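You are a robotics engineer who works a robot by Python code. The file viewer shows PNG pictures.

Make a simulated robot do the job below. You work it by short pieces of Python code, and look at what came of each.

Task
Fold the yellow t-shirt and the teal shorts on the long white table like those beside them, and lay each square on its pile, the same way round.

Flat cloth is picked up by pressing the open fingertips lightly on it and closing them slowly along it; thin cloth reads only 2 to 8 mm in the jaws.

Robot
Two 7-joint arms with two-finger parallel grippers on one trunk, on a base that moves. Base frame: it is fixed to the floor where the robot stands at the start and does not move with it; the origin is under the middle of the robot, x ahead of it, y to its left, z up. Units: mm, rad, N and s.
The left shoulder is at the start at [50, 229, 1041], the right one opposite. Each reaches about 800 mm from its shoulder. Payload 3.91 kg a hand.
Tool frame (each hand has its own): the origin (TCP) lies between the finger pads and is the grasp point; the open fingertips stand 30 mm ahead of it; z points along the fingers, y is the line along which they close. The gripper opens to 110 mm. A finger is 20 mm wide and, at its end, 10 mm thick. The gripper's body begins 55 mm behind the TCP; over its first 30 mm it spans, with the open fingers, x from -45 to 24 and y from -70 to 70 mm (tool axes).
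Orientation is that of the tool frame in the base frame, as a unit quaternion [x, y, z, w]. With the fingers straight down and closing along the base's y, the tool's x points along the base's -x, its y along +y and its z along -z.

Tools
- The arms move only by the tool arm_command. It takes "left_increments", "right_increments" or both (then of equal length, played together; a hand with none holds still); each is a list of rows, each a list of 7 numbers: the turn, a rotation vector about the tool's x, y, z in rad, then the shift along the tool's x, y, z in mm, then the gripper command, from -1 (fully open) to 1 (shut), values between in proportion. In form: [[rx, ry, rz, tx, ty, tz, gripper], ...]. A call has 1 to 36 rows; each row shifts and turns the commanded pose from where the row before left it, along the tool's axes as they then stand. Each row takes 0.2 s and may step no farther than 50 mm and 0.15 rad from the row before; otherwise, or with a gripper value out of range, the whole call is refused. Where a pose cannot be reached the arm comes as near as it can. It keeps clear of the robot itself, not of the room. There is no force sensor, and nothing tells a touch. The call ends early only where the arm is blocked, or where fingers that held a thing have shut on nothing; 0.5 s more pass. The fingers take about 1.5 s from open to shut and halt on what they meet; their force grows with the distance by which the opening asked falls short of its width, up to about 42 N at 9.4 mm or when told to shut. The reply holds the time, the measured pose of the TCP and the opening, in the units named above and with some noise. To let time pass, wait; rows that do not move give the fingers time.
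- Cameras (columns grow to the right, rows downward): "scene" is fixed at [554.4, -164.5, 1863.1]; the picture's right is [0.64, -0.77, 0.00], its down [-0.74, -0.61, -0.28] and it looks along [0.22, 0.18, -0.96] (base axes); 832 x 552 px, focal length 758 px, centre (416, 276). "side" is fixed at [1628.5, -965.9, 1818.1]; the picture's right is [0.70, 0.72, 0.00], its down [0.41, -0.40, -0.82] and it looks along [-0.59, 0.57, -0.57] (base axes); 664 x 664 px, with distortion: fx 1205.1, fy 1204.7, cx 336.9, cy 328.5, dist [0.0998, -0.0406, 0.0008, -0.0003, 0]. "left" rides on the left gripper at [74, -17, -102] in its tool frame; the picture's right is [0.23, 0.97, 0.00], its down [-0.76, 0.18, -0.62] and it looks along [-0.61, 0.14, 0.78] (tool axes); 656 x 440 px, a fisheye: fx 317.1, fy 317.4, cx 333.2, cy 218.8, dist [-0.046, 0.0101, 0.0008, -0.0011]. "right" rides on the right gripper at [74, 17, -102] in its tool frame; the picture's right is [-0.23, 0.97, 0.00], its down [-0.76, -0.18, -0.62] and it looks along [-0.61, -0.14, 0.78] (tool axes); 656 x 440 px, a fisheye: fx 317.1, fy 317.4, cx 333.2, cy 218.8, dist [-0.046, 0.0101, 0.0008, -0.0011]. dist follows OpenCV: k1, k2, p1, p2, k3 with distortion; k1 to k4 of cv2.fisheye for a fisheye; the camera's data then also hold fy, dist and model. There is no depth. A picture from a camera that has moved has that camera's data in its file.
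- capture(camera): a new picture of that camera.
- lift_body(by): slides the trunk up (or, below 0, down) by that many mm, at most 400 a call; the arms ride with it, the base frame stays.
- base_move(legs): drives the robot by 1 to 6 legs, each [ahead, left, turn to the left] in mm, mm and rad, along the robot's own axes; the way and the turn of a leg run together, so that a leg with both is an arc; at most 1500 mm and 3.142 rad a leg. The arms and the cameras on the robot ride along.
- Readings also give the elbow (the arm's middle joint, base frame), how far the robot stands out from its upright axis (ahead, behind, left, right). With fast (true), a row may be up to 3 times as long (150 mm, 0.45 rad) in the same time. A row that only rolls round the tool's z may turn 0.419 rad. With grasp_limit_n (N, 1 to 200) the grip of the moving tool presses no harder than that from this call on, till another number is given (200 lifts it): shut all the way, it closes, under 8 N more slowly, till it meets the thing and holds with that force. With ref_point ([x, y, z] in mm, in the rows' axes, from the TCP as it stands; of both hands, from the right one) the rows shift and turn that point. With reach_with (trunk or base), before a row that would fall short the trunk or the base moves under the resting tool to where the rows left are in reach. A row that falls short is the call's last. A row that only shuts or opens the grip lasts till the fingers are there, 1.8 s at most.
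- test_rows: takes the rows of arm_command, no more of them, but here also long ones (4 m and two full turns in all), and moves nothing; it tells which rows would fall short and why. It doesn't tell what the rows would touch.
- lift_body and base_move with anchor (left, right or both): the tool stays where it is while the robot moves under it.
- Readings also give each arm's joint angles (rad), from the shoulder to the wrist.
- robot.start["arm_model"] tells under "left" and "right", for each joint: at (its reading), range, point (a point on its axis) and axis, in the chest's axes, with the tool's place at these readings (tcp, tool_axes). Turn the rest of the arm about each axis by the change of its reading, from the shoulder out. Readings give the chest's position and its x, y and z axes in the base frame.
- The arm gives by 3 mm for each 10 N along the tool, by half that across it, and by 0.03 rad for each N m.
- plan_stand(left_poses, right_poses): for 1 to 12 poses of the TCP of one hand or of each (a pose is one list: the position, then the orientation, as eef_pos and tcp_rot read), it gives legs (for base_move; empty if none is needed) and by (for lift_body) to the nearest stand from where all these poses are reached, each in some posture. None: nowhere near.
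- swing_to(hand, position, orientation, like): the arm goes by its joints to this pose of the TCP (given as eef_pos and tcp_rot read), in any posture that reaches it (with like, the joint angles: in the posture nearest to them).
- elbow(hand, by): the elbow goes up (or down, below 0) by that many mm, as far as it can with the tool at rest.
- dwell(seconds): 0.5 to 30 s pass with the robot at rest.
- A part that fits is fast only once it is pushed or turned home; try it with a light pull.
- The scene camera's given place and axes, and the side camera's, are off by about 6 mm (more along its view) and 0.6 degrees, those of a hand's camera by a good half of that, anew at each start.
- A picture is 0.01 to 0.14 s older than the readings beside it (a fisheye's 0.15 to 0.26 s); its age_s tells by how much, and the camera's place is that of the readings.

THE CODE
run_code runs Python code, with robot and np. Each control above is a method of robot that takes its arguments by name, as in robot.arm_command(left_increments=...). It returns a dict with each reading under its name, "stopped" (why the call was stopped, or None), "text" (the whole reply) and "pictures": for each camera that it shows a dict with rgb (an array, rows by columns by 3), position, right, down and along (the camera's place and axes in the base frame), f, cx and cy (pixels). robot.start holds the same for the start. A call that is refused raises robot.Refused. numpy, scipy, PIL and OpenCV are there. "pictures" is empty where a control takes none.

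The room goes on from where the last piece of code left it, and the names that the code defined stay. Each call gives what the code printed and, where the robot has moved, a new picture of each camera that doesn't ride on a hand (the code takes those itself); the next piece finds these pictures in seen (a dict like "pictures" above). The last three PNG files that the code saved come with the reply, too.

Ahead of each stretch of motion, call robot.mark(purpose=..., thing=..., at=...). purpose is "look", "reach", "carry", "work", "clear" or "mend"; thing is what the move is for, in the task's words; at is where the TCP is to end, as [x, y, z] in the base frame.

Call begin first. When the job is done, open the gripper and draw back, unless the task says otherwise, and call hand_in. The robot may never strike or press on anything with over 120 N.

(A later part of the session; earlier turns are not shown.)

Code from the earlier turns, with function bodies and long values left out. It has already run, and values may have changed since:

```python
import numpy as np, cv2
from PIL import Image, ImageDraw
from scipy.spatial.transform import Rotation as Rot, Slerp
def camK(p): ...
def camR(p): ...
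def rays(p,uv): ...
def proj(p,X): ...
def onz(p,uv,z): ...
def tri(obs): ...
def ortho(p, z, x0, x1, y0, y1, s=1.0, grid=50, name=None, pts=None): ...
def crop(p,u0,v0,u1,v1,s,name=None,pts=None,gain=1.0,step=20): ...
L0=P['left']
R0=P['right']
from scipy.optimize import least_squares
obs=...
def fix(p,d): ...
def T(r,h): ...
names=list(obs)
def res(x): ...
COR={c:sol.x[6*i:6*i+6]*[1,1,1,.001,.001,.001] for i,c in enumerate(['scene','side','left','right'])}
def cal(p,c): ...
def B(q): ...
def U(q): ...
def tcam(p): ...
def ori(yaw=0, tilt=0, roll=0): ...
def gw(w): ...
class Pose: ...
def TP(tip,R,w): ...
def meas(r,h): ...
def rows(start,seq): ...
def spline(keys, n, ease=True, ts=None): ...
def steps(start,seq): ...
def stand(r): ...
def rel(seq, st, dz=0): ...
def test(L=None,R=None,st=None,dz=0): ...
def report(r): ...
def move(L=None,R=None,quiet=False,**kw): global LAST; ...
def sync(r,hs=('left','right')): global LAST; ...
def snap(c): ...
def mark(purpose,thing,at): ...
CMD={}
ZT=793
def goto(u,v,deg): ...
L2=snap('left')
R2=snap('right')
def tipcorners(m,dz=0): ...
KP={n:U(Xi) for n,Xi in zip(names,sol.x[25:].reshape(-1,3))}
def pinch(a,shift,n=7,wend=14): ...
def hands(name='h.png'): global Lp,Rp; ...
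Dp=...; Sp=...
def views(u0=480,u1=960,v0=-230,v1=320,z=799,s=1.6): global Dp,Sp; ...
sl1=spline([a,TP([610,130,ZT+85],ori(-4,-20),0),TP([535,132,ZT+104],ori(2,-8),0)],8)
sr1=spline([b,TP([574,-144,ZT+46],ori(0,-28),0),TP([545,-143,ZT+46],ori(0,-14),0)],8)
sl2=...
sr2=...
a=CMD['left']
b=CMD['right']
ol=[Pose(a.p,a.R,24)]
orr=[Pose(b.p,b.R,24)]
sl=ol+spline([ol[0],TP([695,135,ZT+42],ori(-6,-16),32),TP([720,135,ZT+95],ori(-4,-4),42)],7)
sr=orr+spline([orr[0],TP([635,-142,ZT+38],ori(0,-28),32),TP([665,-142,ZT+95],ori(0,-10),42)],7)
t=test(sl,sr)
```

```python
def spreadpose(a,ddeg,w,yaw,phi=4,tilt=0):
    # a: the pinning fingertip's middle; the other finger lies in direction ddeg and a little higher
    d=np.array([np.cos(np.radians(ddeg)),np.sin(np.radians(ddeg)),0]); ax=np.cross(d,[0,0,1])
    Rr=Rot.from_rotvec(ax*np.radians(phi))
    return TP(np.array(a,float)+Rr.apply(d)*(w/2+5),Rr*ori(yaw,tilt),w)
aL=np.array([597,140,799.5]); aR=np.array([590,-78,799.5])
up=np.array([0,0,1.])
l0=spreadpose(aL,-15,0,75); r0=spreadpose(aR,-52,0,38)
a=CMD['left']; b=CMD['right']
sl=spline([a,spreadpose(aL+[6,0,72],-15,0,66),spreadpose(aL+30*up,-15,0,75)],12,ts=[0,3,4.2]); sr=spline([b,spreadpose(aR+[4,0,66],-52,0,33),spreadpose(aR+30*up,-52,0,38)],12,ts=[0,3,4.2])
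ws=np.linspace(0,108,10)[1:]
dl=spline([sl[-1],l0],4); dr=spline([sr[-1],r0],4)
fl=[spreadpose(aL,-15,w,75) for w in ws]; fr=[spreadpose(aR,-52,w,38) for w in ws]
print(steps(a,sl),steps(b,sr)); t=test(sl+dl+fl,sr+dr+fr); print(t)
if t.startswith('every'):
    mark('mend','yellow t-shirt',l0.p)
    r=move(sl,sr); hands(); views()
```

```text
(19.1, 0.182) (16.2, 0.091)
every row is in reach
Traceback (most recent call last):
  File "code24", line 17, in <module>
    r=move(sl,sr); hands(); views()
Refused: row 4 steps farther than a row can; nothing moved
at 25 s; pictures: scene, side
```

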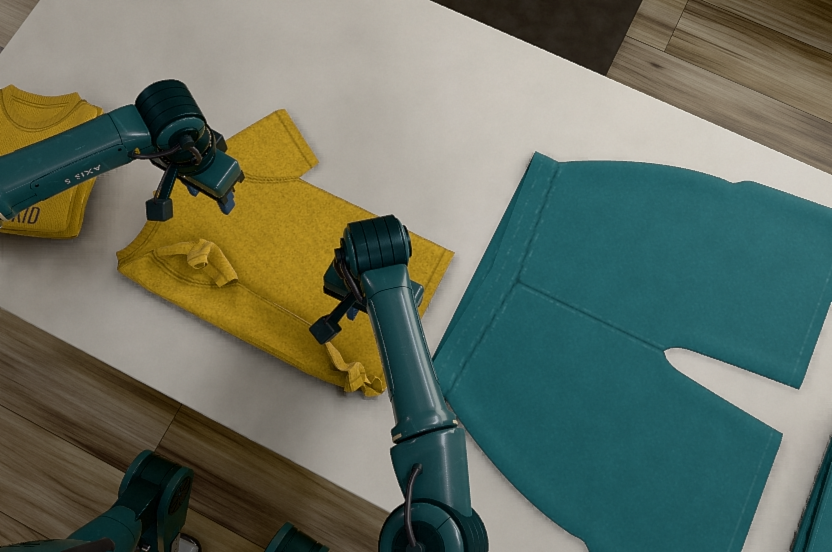

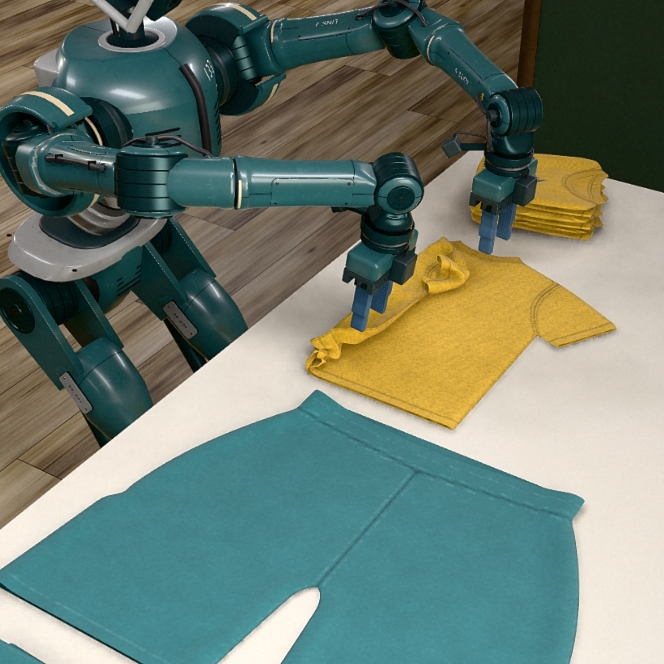

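```python
def plan(kl=None,kr=None,ts=None,vmax=40,rmax=0.14,nmin=3,ease=True):
    for n in range(nmin,80):
        out=[spline(k,n,ease,ts) if k is not None else None for k in (kl,kr)]
        st=[steps(k[0],s) for k,s in zip((kl,kr),out) if k is not None]
        if max(s[0] for s in st)<=vmax and max(s[1] for s in st)<=rmax: return out
a=CMD['left']; b=CMD['right']
sl,sr=plan([a,spreadpose(aL+[6,0,72],-15,0,55),spreadpose(aL+30*up,-15,0,75)],[b,spreadpose(aR+[4,0,66],-52,0,28),spreadpose(aR+30*up,-52,0,38)],ts=[0,3,4.6])
print(len(sl)); t=test(sl+dl+fl,sr+dr+fr); print(t)
if t.startswith('every'):
    mark('mend','yellow t-shirt',l0.p)
    r=move(sl,sr); hands(); views()
```

```text
15
every row is in reach
t 28.4 stopped None stand [132.3  -0.5  -0.5] chest z 1040.5
left tip [602.  139.8 829.9] z-axis [   7.   -1. -100.] y-axis [-96.  26.  -7.] w 0.0 | err [0.2 1.1 0. ] rot 0.007 | q [2.08, 0.53, -2.21, 1.79, -1.25, 1.11, -0.77] elb [ 430.1  371.9 1165. ]
right tip [594.3 -81.7 830.2] z-axis [   5.   -6. -100.] y-axis [-62.  78.  -7.] w 0.0 | err [1.2 0.3 0.3] rot 0.005 | q [1.88, 0.4, -1.94, 1.7, -1.37, 1.34, -2.59] elb [ 461.8 -333.2 1123. ]
at 28 s; pictures: scene, side, h.png, a.png
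```

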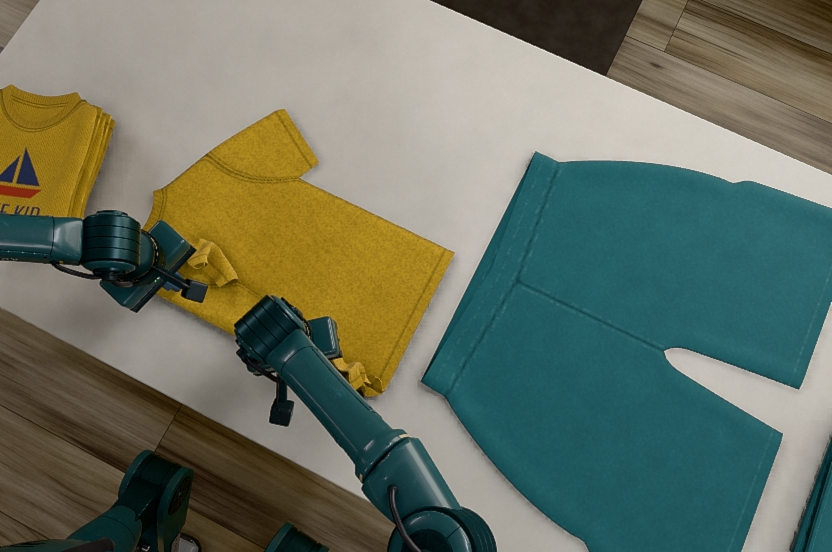

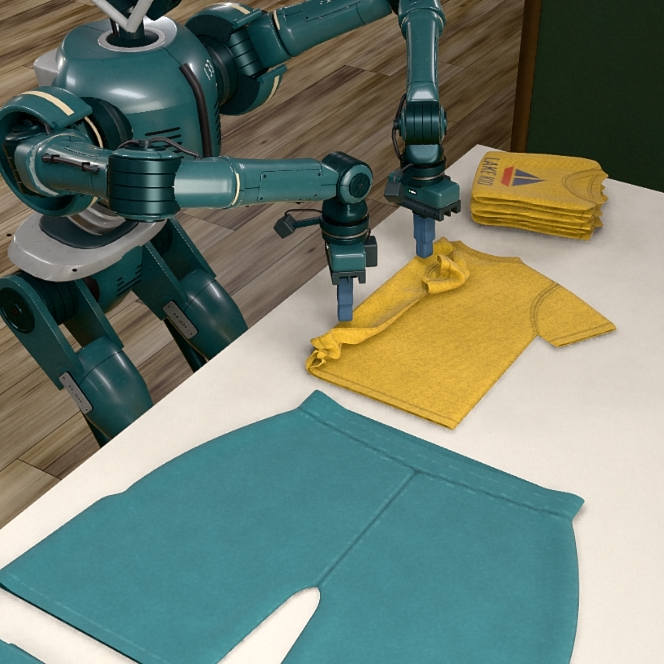

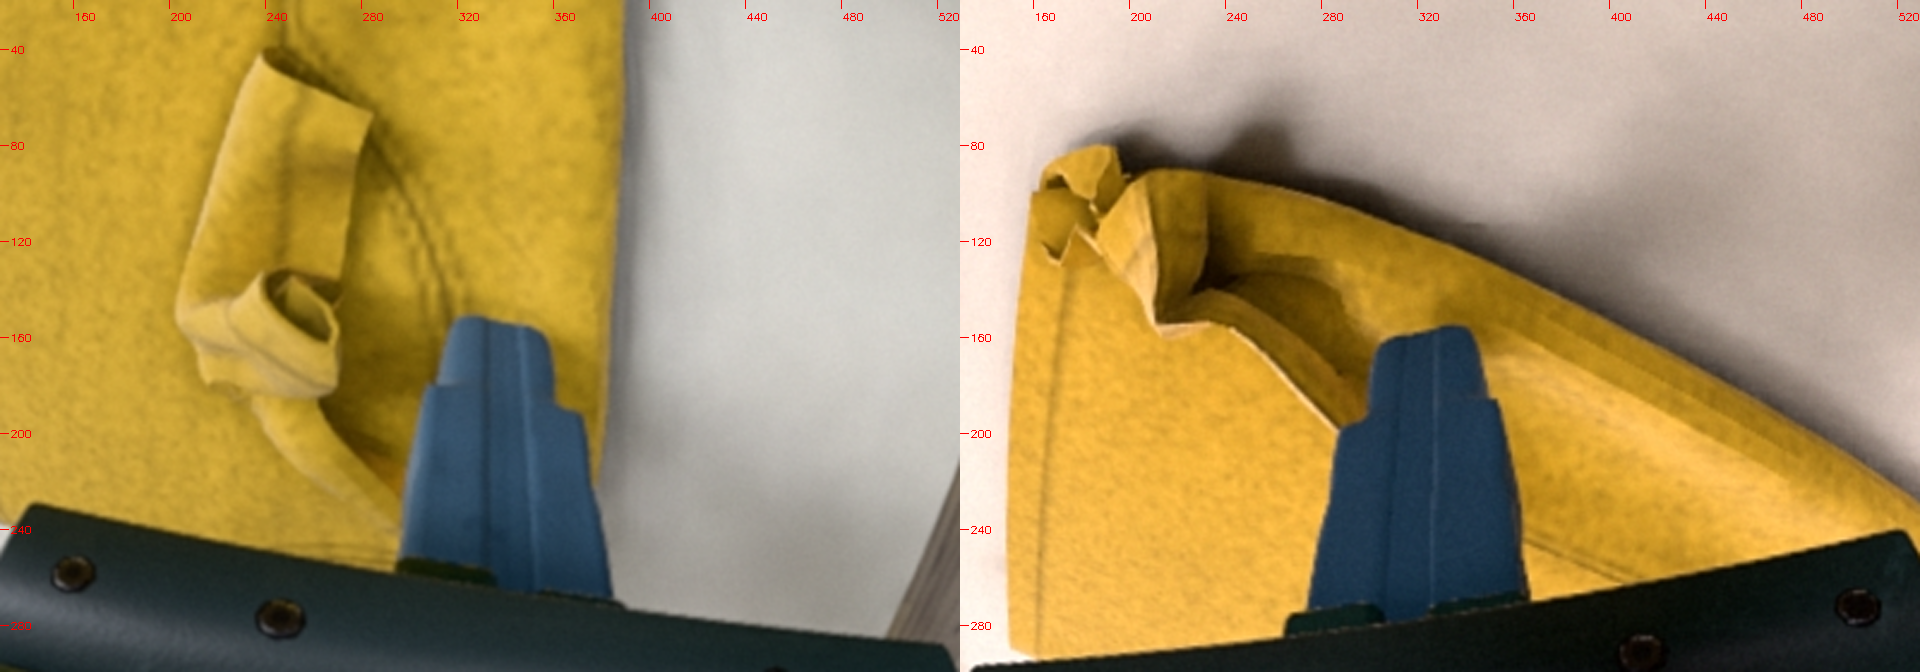

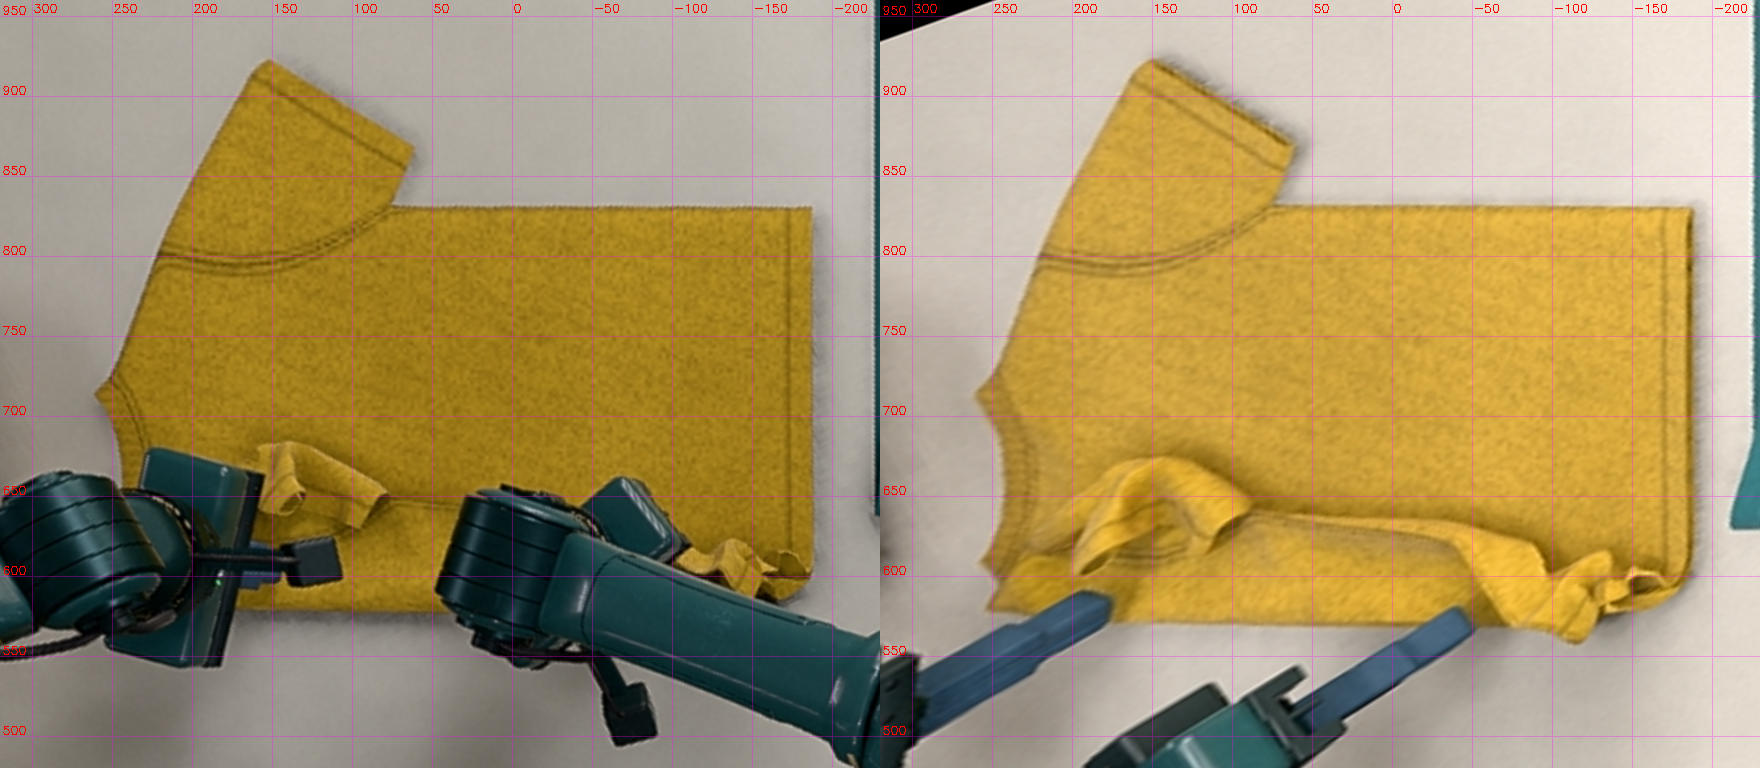

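```python
def spreadrows(a,ddeg,yaw,wmax=108,n=11,phi=4,w0=0,tilt=0):
    ws=np.linspace(w0,wmax,n+1)[1:]; dw=(wmax-w0)/n; out=[]
    if w0==0: ws[0]=max(ws[0],12.5)
    for w in ws:
        q=spreadpose(a,ddeg,max(w-0.35*dw,w0),yaw,phi,tilt); q.w=w; out.append(q)
    out.append(spreadpose(a,ddeg,wmax,yaw,phi,tilt))
    return out
aR=np.array([590,-82,799.5]); r0=spreadpose(aR,-52,0,38)
dl=spline([CMD['left'],l0],4); dr=spline([CMD['right'],r0],4)
mark('mend','yellow t-shirt',spreadpose(aL,-15,108,75).p)
r=move(dl,dr)
r=move(spreadrows(aL,-15,75),spreadrows(aR,-52,38)); hands(); views()
```

```text
t 29.6 stopped None stand [132.3  -0.5  -0.4] chest z 1041.7
left tip [601.7 139.6 801.7] z-axis [   7.   -1. -100.] y-axis [-96.  26.  -7.] w 0.0 | err [-0.1  0.9  1.8] rot 0.004 | q [1.99, 0.54, -2.18, 1.79, -1.34, 1.09, -0.73] elb [ 439.2  374.9 1142. ]
right tip [594.3 -85.2 802.2] z-axis [   5.   -6. -100.] y-axis [-62.  78.  -7.] w 0.0 | err [1.3 0.8 2.3] rot 0.005 | q [1.83, 0.4, -1.97, 1.7, -1.42, 1.3, -2.58] elb [ 465.7 -334.2 1110. ]
t 32.4 stopped None stand [132.3  -0.5  -0.4] chest z 1041.5
left tip [652.9 125.7 805.4] z-axis [   6.   -2. -100.] y-axis [-96.  26.  -6.] w 107.9 | err [-0.9  0.9  1.7] rot 0.007 | q [1.91, 0.44, -2.13, 1.53, -1.27, 1.15, -0.87] elb [ 458.8  345.6 1128. ]
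right tip [ 627.  -127.2  805.6] z-axis [   4.   -4. -100.] y-axis [-61.  79.  -6.] w 108.4 | err [0.7 1.1 1.9] rot 0.011 | q [1.82, 0.49, -1.96, 1.61, -1.42, 1.31, -2.74] elb [ 456.8 -358.7 1103. ]
at 32 s; pictures: scene, side, h.png, a.png
```

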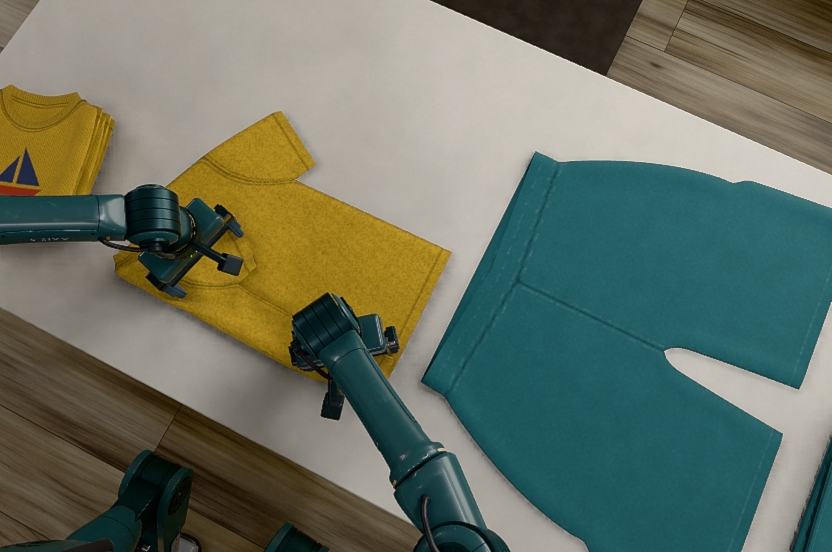

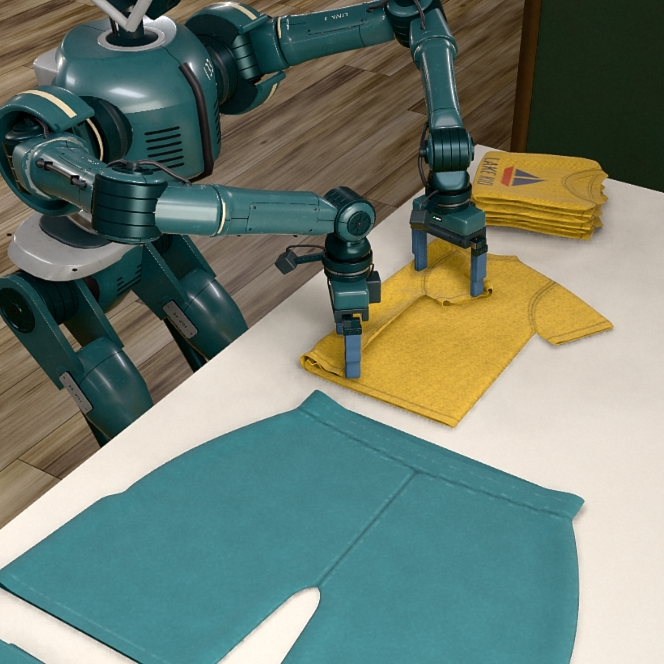

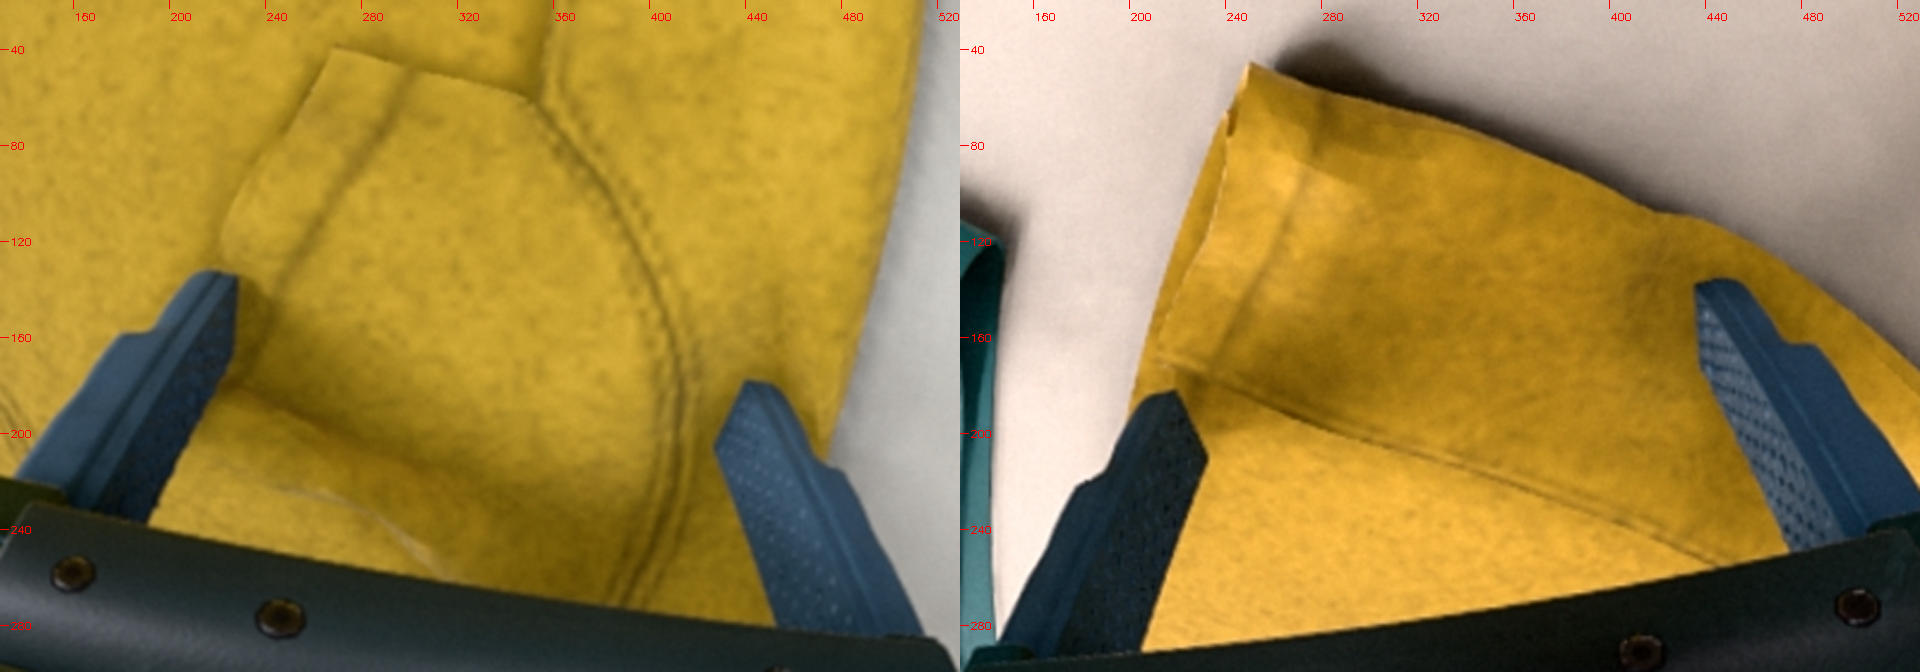

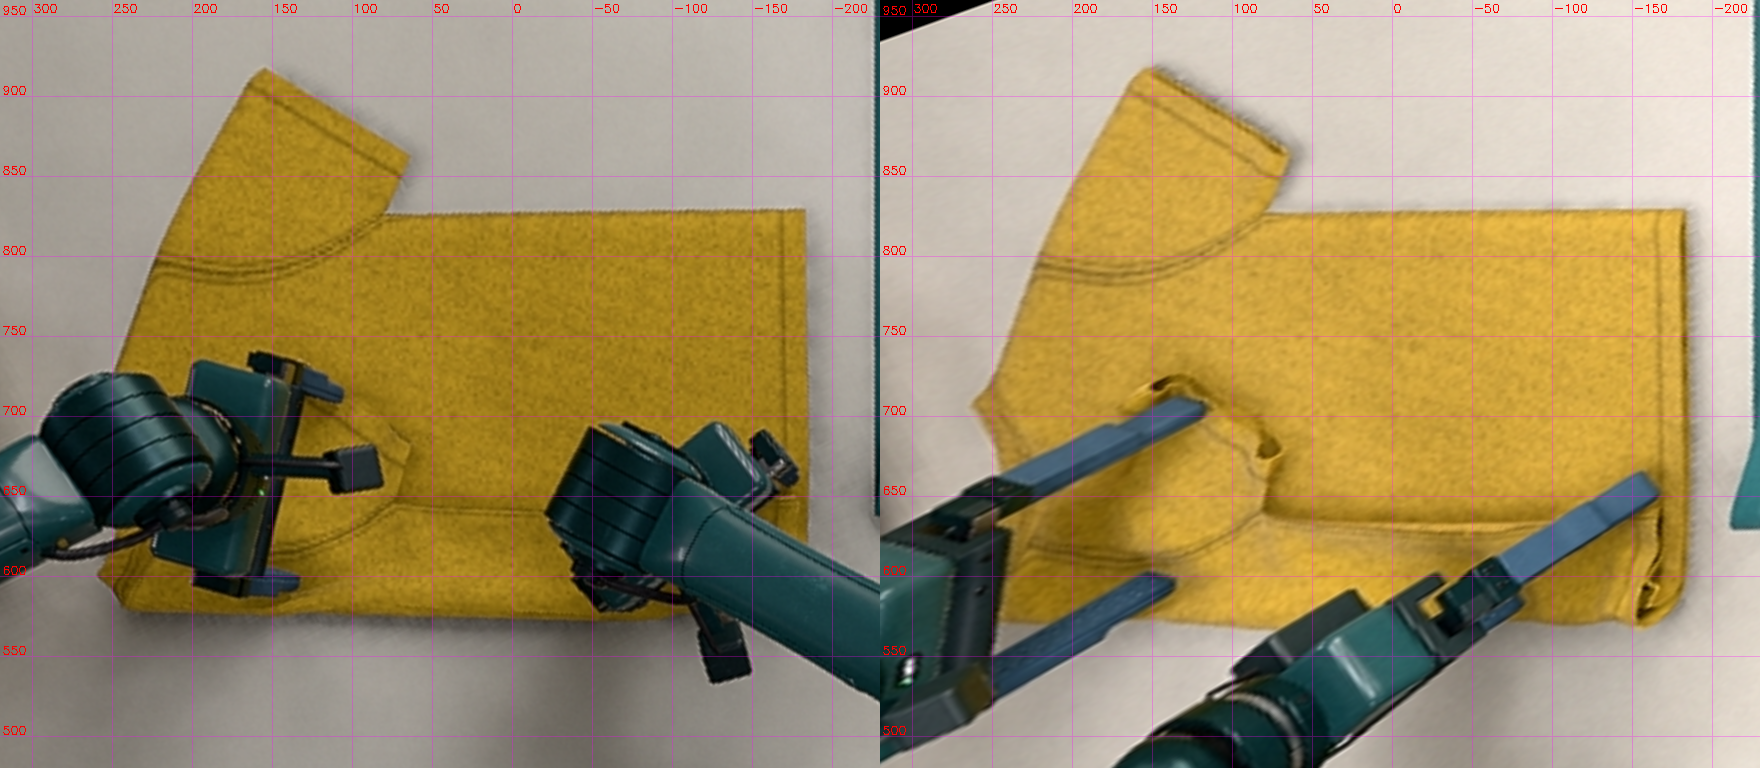

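```python
Lk=[TP([876,130,850],ori(58),30),TP([876,130,798],ori(58),30),TP([790,138,ZT+90],ori(80,0,-15),0),TP([720,138,ZT+88],ori(100,0,-25),0),TP([650,138,ZT+28],ori(121,0,-35),0)]
Rk=[TP([807,-169,850],ori(-90),30),TP([807,-169,798],ori(-90),30),TP([780,-169,ZT+30],ori(-90,0,12),0),TP([750,-169,ZT+40],ori(-90,0,25),0),TP([721,-169,ZT+22],ori(-90,0,38),0)]
a=CMD['left']; b=CMD['right']
sl,sr=plan([a,TP(a.tip+[2,0,40],a.R,100),TP([722,130,870],ori(58),30)],[b,TP(b.tip+[0,0,40],ori(30),100),TP([662,-169,870],ori(-90),30)],ts=[0,1,7],rmax=0.149)
print(len(sl),test(sl,sr))
for st in [(275,0,0),(290,0,0)]:
    print(st,test([sl[-1]]+rel(Lk,st),[sr[-1]]+rel(Rk,st)))
```

```text
21 every row is in reach
(275, 0, 0) every row is in reach
(290, 0, 0) every row is in reach
at 32 s; pictures: scene, side
```

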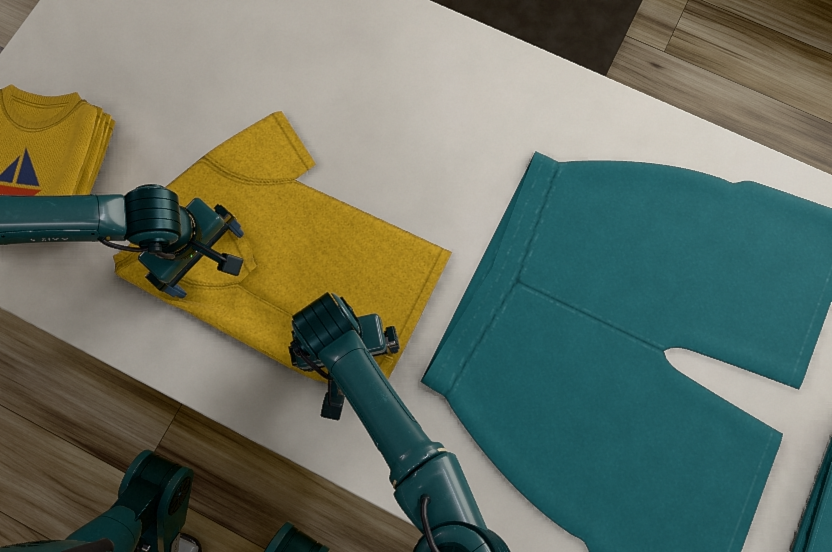

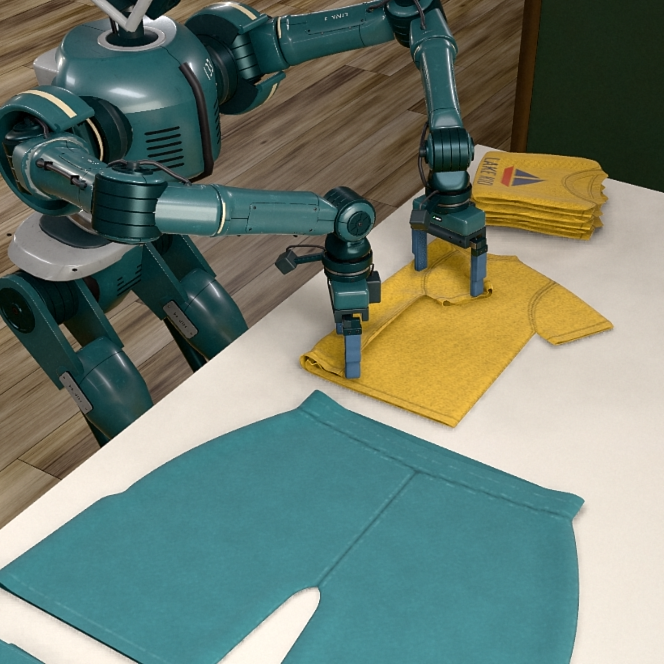

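```python
a=CMD['left']; b=CMD['right']
sl,sr=plan([a,TP(a.tip+[2,0,40],a.R,100),TP([722,118,868],ori(58),30)],[b,TP(b.tip+[0,0,40],ori(30),100),TP([655,-180,868],ori(-90),30)],ts=[0,1,7],rmax=0.149)
t=test(sl,sr); print(t)
if t.startswith('every'):
    mark('reach','yellow t-shirt',[876,130,870])
    r=move(sl,sr,quiet=True)
    r=robot.base_move(legs=[goto(280,10,0)]); sync(r); report(r)
    hands(); views()
```

```text
every row is in reach
t 38.4 stopped None stand [285.   10.9  -0.5] chest z 1041.2
left tip [873.  129.8 866.6] z-axis [  -1.    0. -100.] y-axis [-85.  53.   1.] w 28.9 | err [0. 0. 0.] rot 0.0 | q [1.87, 0.25, -2.01, 1.01, -1.13, 1.43, -1.46] elb [ 627.1  299.8 1122. ]
right tip [ 807.2 -169.2  867.3] z-axis [  -0.    0. -100.] y-axis [100.   0.  -0.] w 29.1 | err [0. 0. 0.] rot 0.0 | q [2.02, 0.53, -2.11, 1.47, -1.15, 1.34, -0.8] elb [ 583.3 -361.7 1151. ]
at 38 s; pictures: scene, side, h.png, a.png
```

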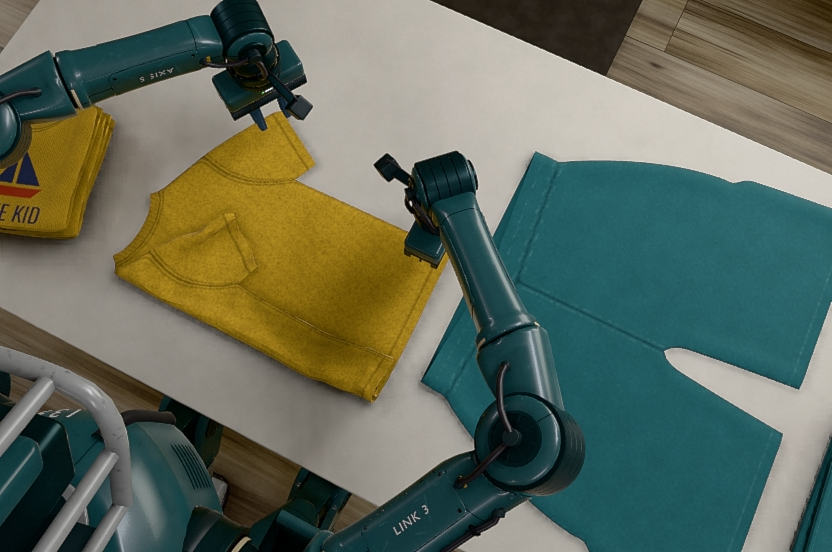

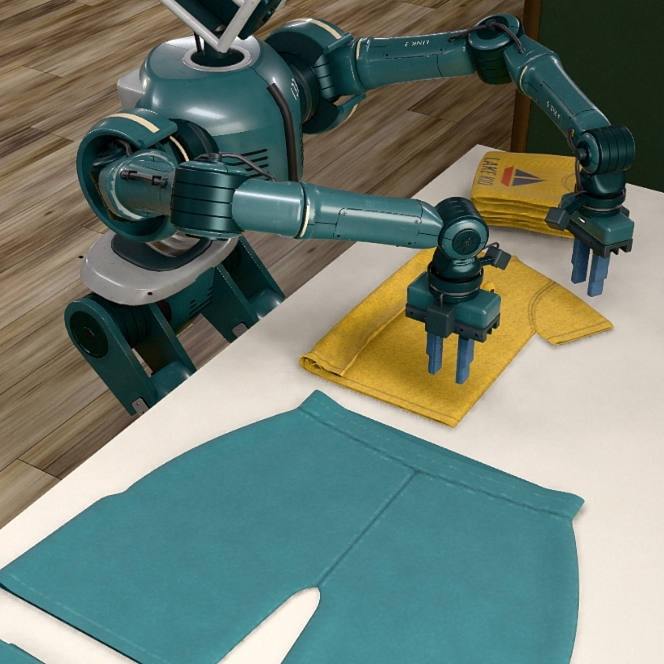

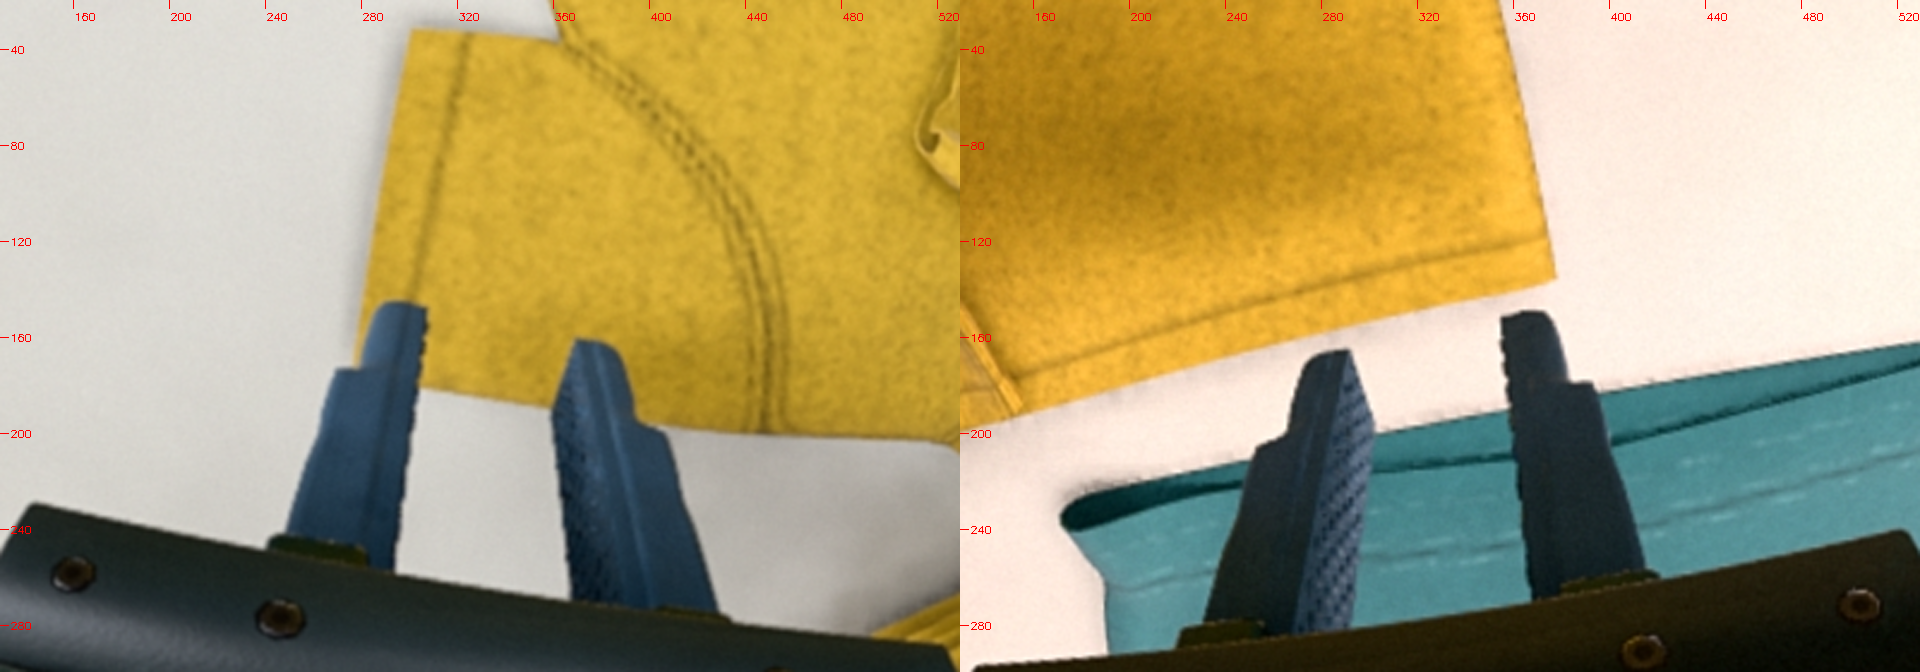

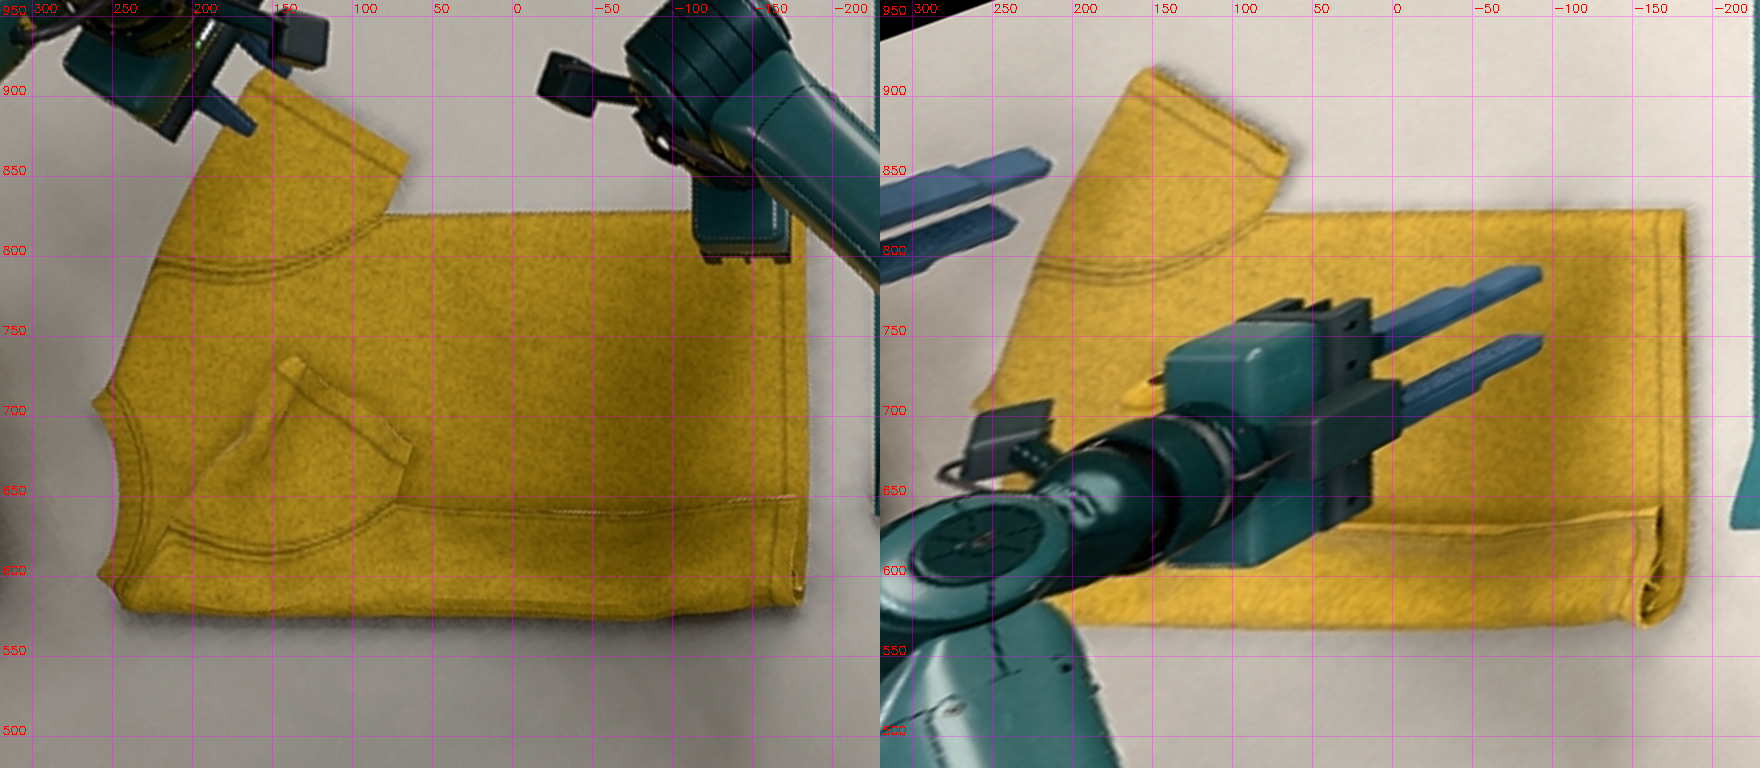

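```python
ml,mr=meas(LAST,'left'),meas(LAST,'right')
a=ortho(Lp,800,770,970,30,230,3.5,25,pts=tipcorners(ml)); b=ortho(Rp,800,700,900,-260,-60,3.5,25,pts=tipcorners(mr))
Image.fromarray(np.hstack([a,b])).save('c.png')
```

```text
at 38 s; pictures: c.png
```

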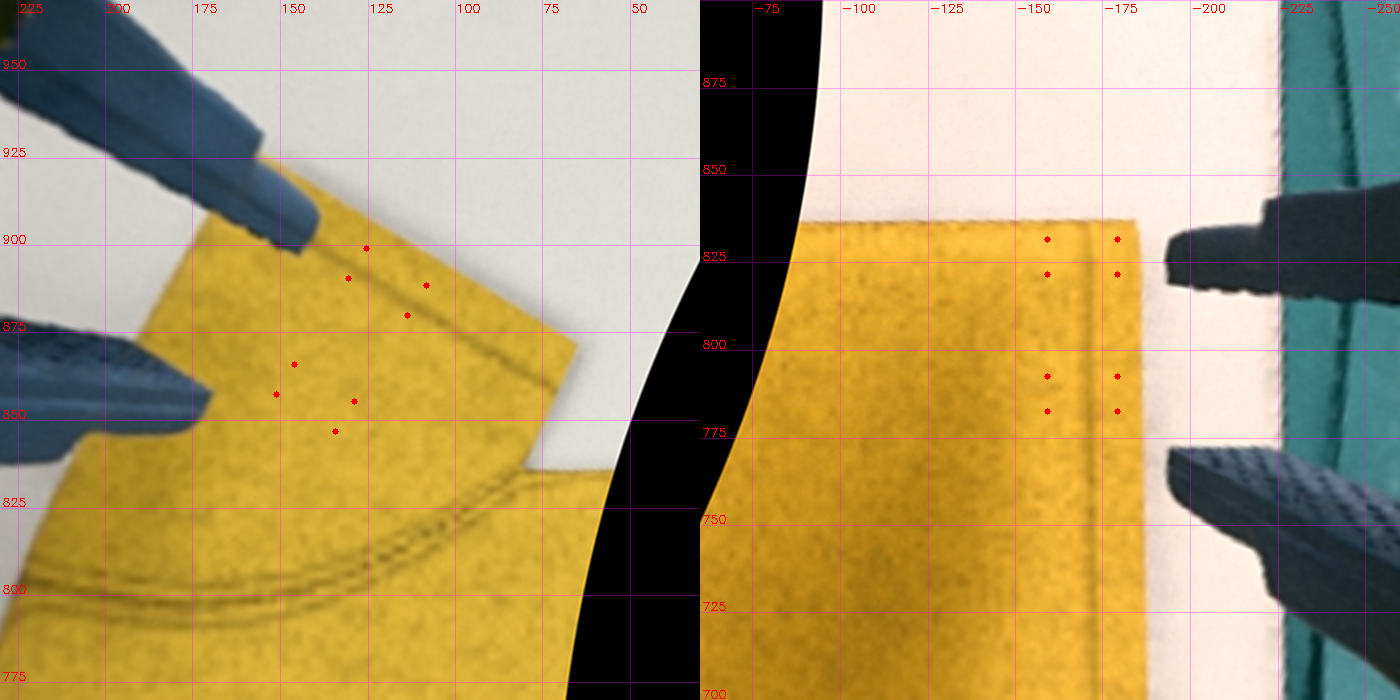

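```python
def tipview(name='c.png',s=8,h=35):
    ims=[]
    for hd in ('left','right'):
        m=meas(LAST,hd); tc=tipcorners(m)
        for p in (Sp,Dp):
            uv=proj(p,tc); c=np.round(uv.mean(0)).astype(int); H,W=p['rgb'].shape[:2]
            u0=int(np.clip(c[0]-h,0,W-2*h)); v0=int(np.clip(c[1]-h,0,H-2*h))
            ims.append(crop(p,u0,v0,u0+2*h,v0+2*h,s,pts=uv,gain=1.2))
    Image.fromarray(np.vstack([np.hstack(ims[:2]),np.hstack(ims[2:])])).save(name)
tipview()
```

```text
at 38 s; pictures: c.png
```

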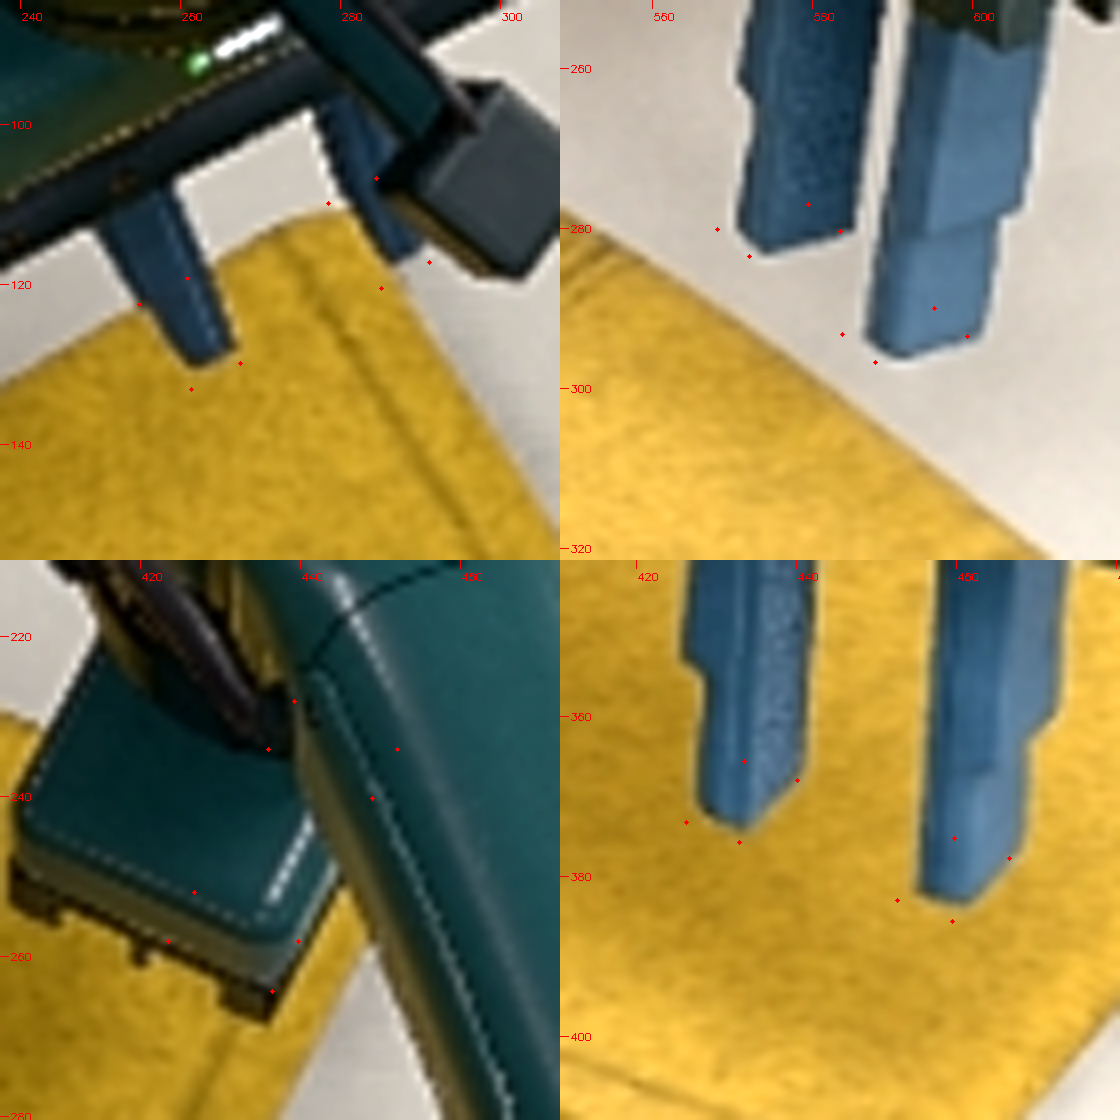

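```python
def rawcam(c): return tcam(robot.capture(camera=c)['pictures'][c])
def unfix(p,d):
    q=dict(p); Rm=camR(p)@Rot.from_rotvec(d[3:]).as_matrix().T
    q['position']=p['position']-Rm@d[:3]; q['right'],q['down'],q['along']=Rm.T
    return q
FING={'left':[(110,-1,10,225.8,134.2),(110,1,10,442.2,178.8),(110,1,-10,429,205.8),(107.9,-1,10,229.1,135.3),(107.9,-1,-10,227,167.8),(107.9,1,10,440.3,178.3),(107.9,1,-10,427.4,206.2),(41.1,-1,10,292.5,145.1),(41.1,1,10,383.3,164.3),(41.1,1,-10,372.7,195.1),(28.9,-1,10,307.8,147.8),(28.9,1,10,369.5,161.2),(28.9,1,-10,359.5,191.2)],
'right':[(110,1,10,437.5,137.8),(110,1,-10,439,171.5),(108.4,-1,10,219.1,182.4),(108.4,-1,-10,232.8,210.3),(108.4,1,10,435.8,138.7),(108.4,1,-10,437.4,172),(41.6,-1,10,279.3,167.7),(41.6,-1,-10,290.3,197.5),(41.6,1,10,366.9,149.5),(29.1,-1,10,292,164.9),(29.1,-1,-10,302.4,196.2),(29.1,1,10,354.9,151.2)]}
DATA={'left':[(tcam(L0),[(KP[n],obs[n]['L']) for n in names if 'L' in obs[n]]),
   (unfix(L2,COR['left']),[(KP['slvLow'],(202.5,133.3)),(KP['stitch'],(394,112)),(KP['pitN'],(230,161.5))]),
   (unfix(Lp,COR['left']),[([862,65,800],(301.2,31.6)),([826.5,79,799],(363.3,37))])],
 'right':[(tcam(R0),[(KP[n],obs[n]['R']) for n in names if 'R' in obs[n]]),(unfix(R2,COR['right']),[(KP['hemN'],(243.8,122.8))]),(unfix(Rp,COR['right']),[([829,-183,799],(378.3,135.3))])]}
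NEW={}
for hd in ('left','right'):
    m0=meas(robot.start,hd); c0=DATA[hd][0][0]
    def res(x):
        d=x[:6]*[1,1,1,.001,.001,.001]; r=list(x[:3]/3)+list(x[3:6]/5)+[x[6]/2,x[7]/1.5]
        c=fix(c0,d)
        for w,s,xx,u_,v_ in FING[hd]: r+=list((proj(c,m0.p+m0.R.apply([xx,s*(w+x[6])/2,30+x[7]]))[0]-[u_,v_])/1.0)
        for i,(cam,pts) in enumerate(DATA[hd]):
            n=x[8+6*i:14+6*i]; r+=list(n[:3]/2.5)+list(n[3:]/4)
            c=fix(fix(cam,d),n*[1,1,1,.001,.001,.001])
            for X,uv in pts: r+=list((proj(c,X)[0]-uv)/1.5)
        return np.array(r)
    s=least_squares(res,np.zeros(8+18)); print(hd,s.cost,s.x[:8]); print(s.x[8:].reshape(-1,6)); NEW[hd]=s.x[:6]*[1,1,1,.001,.001,.001]
COR.update(NEW); hands()
a=ortho(Lp,800,770,970,30,230,3.5,25,pts=tipcorners(ml)); b=ortho(Rp,800,700,900,-260,-60,3.5,25,pts=tipcorners(mr))
Image.fromarray(np.hstack([a,b])).save('c.png')
```

```text
left 26.840671930212338 [-1.3 -0.5 -7.1 -4.2 -0.1  3.1  3.3  1.4]
[[ 0.9  1.5  0.4 -2.   1.1 -0.9]
 [ 1.4  1.5  1.8 -1.2  1.1  0.2]
 [ 8.4 -1.2 -0.5  0.7  4.   2. ]]
right 15.50310744918465 [ 1.4 -2.2 -2.9 -2.4  3.  -4.7  1.8  0.6]
[[ 0.2  0.2 -0.2 -0.4  0.6 -1.2]
 [ 2.9 -0.6  0.7  0.2  1.2  0.4]
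 [-6.4  0.9  1.1 -0.7 -3.5 -0.9]]
at 38 s; pictures: h.png, c.png
```

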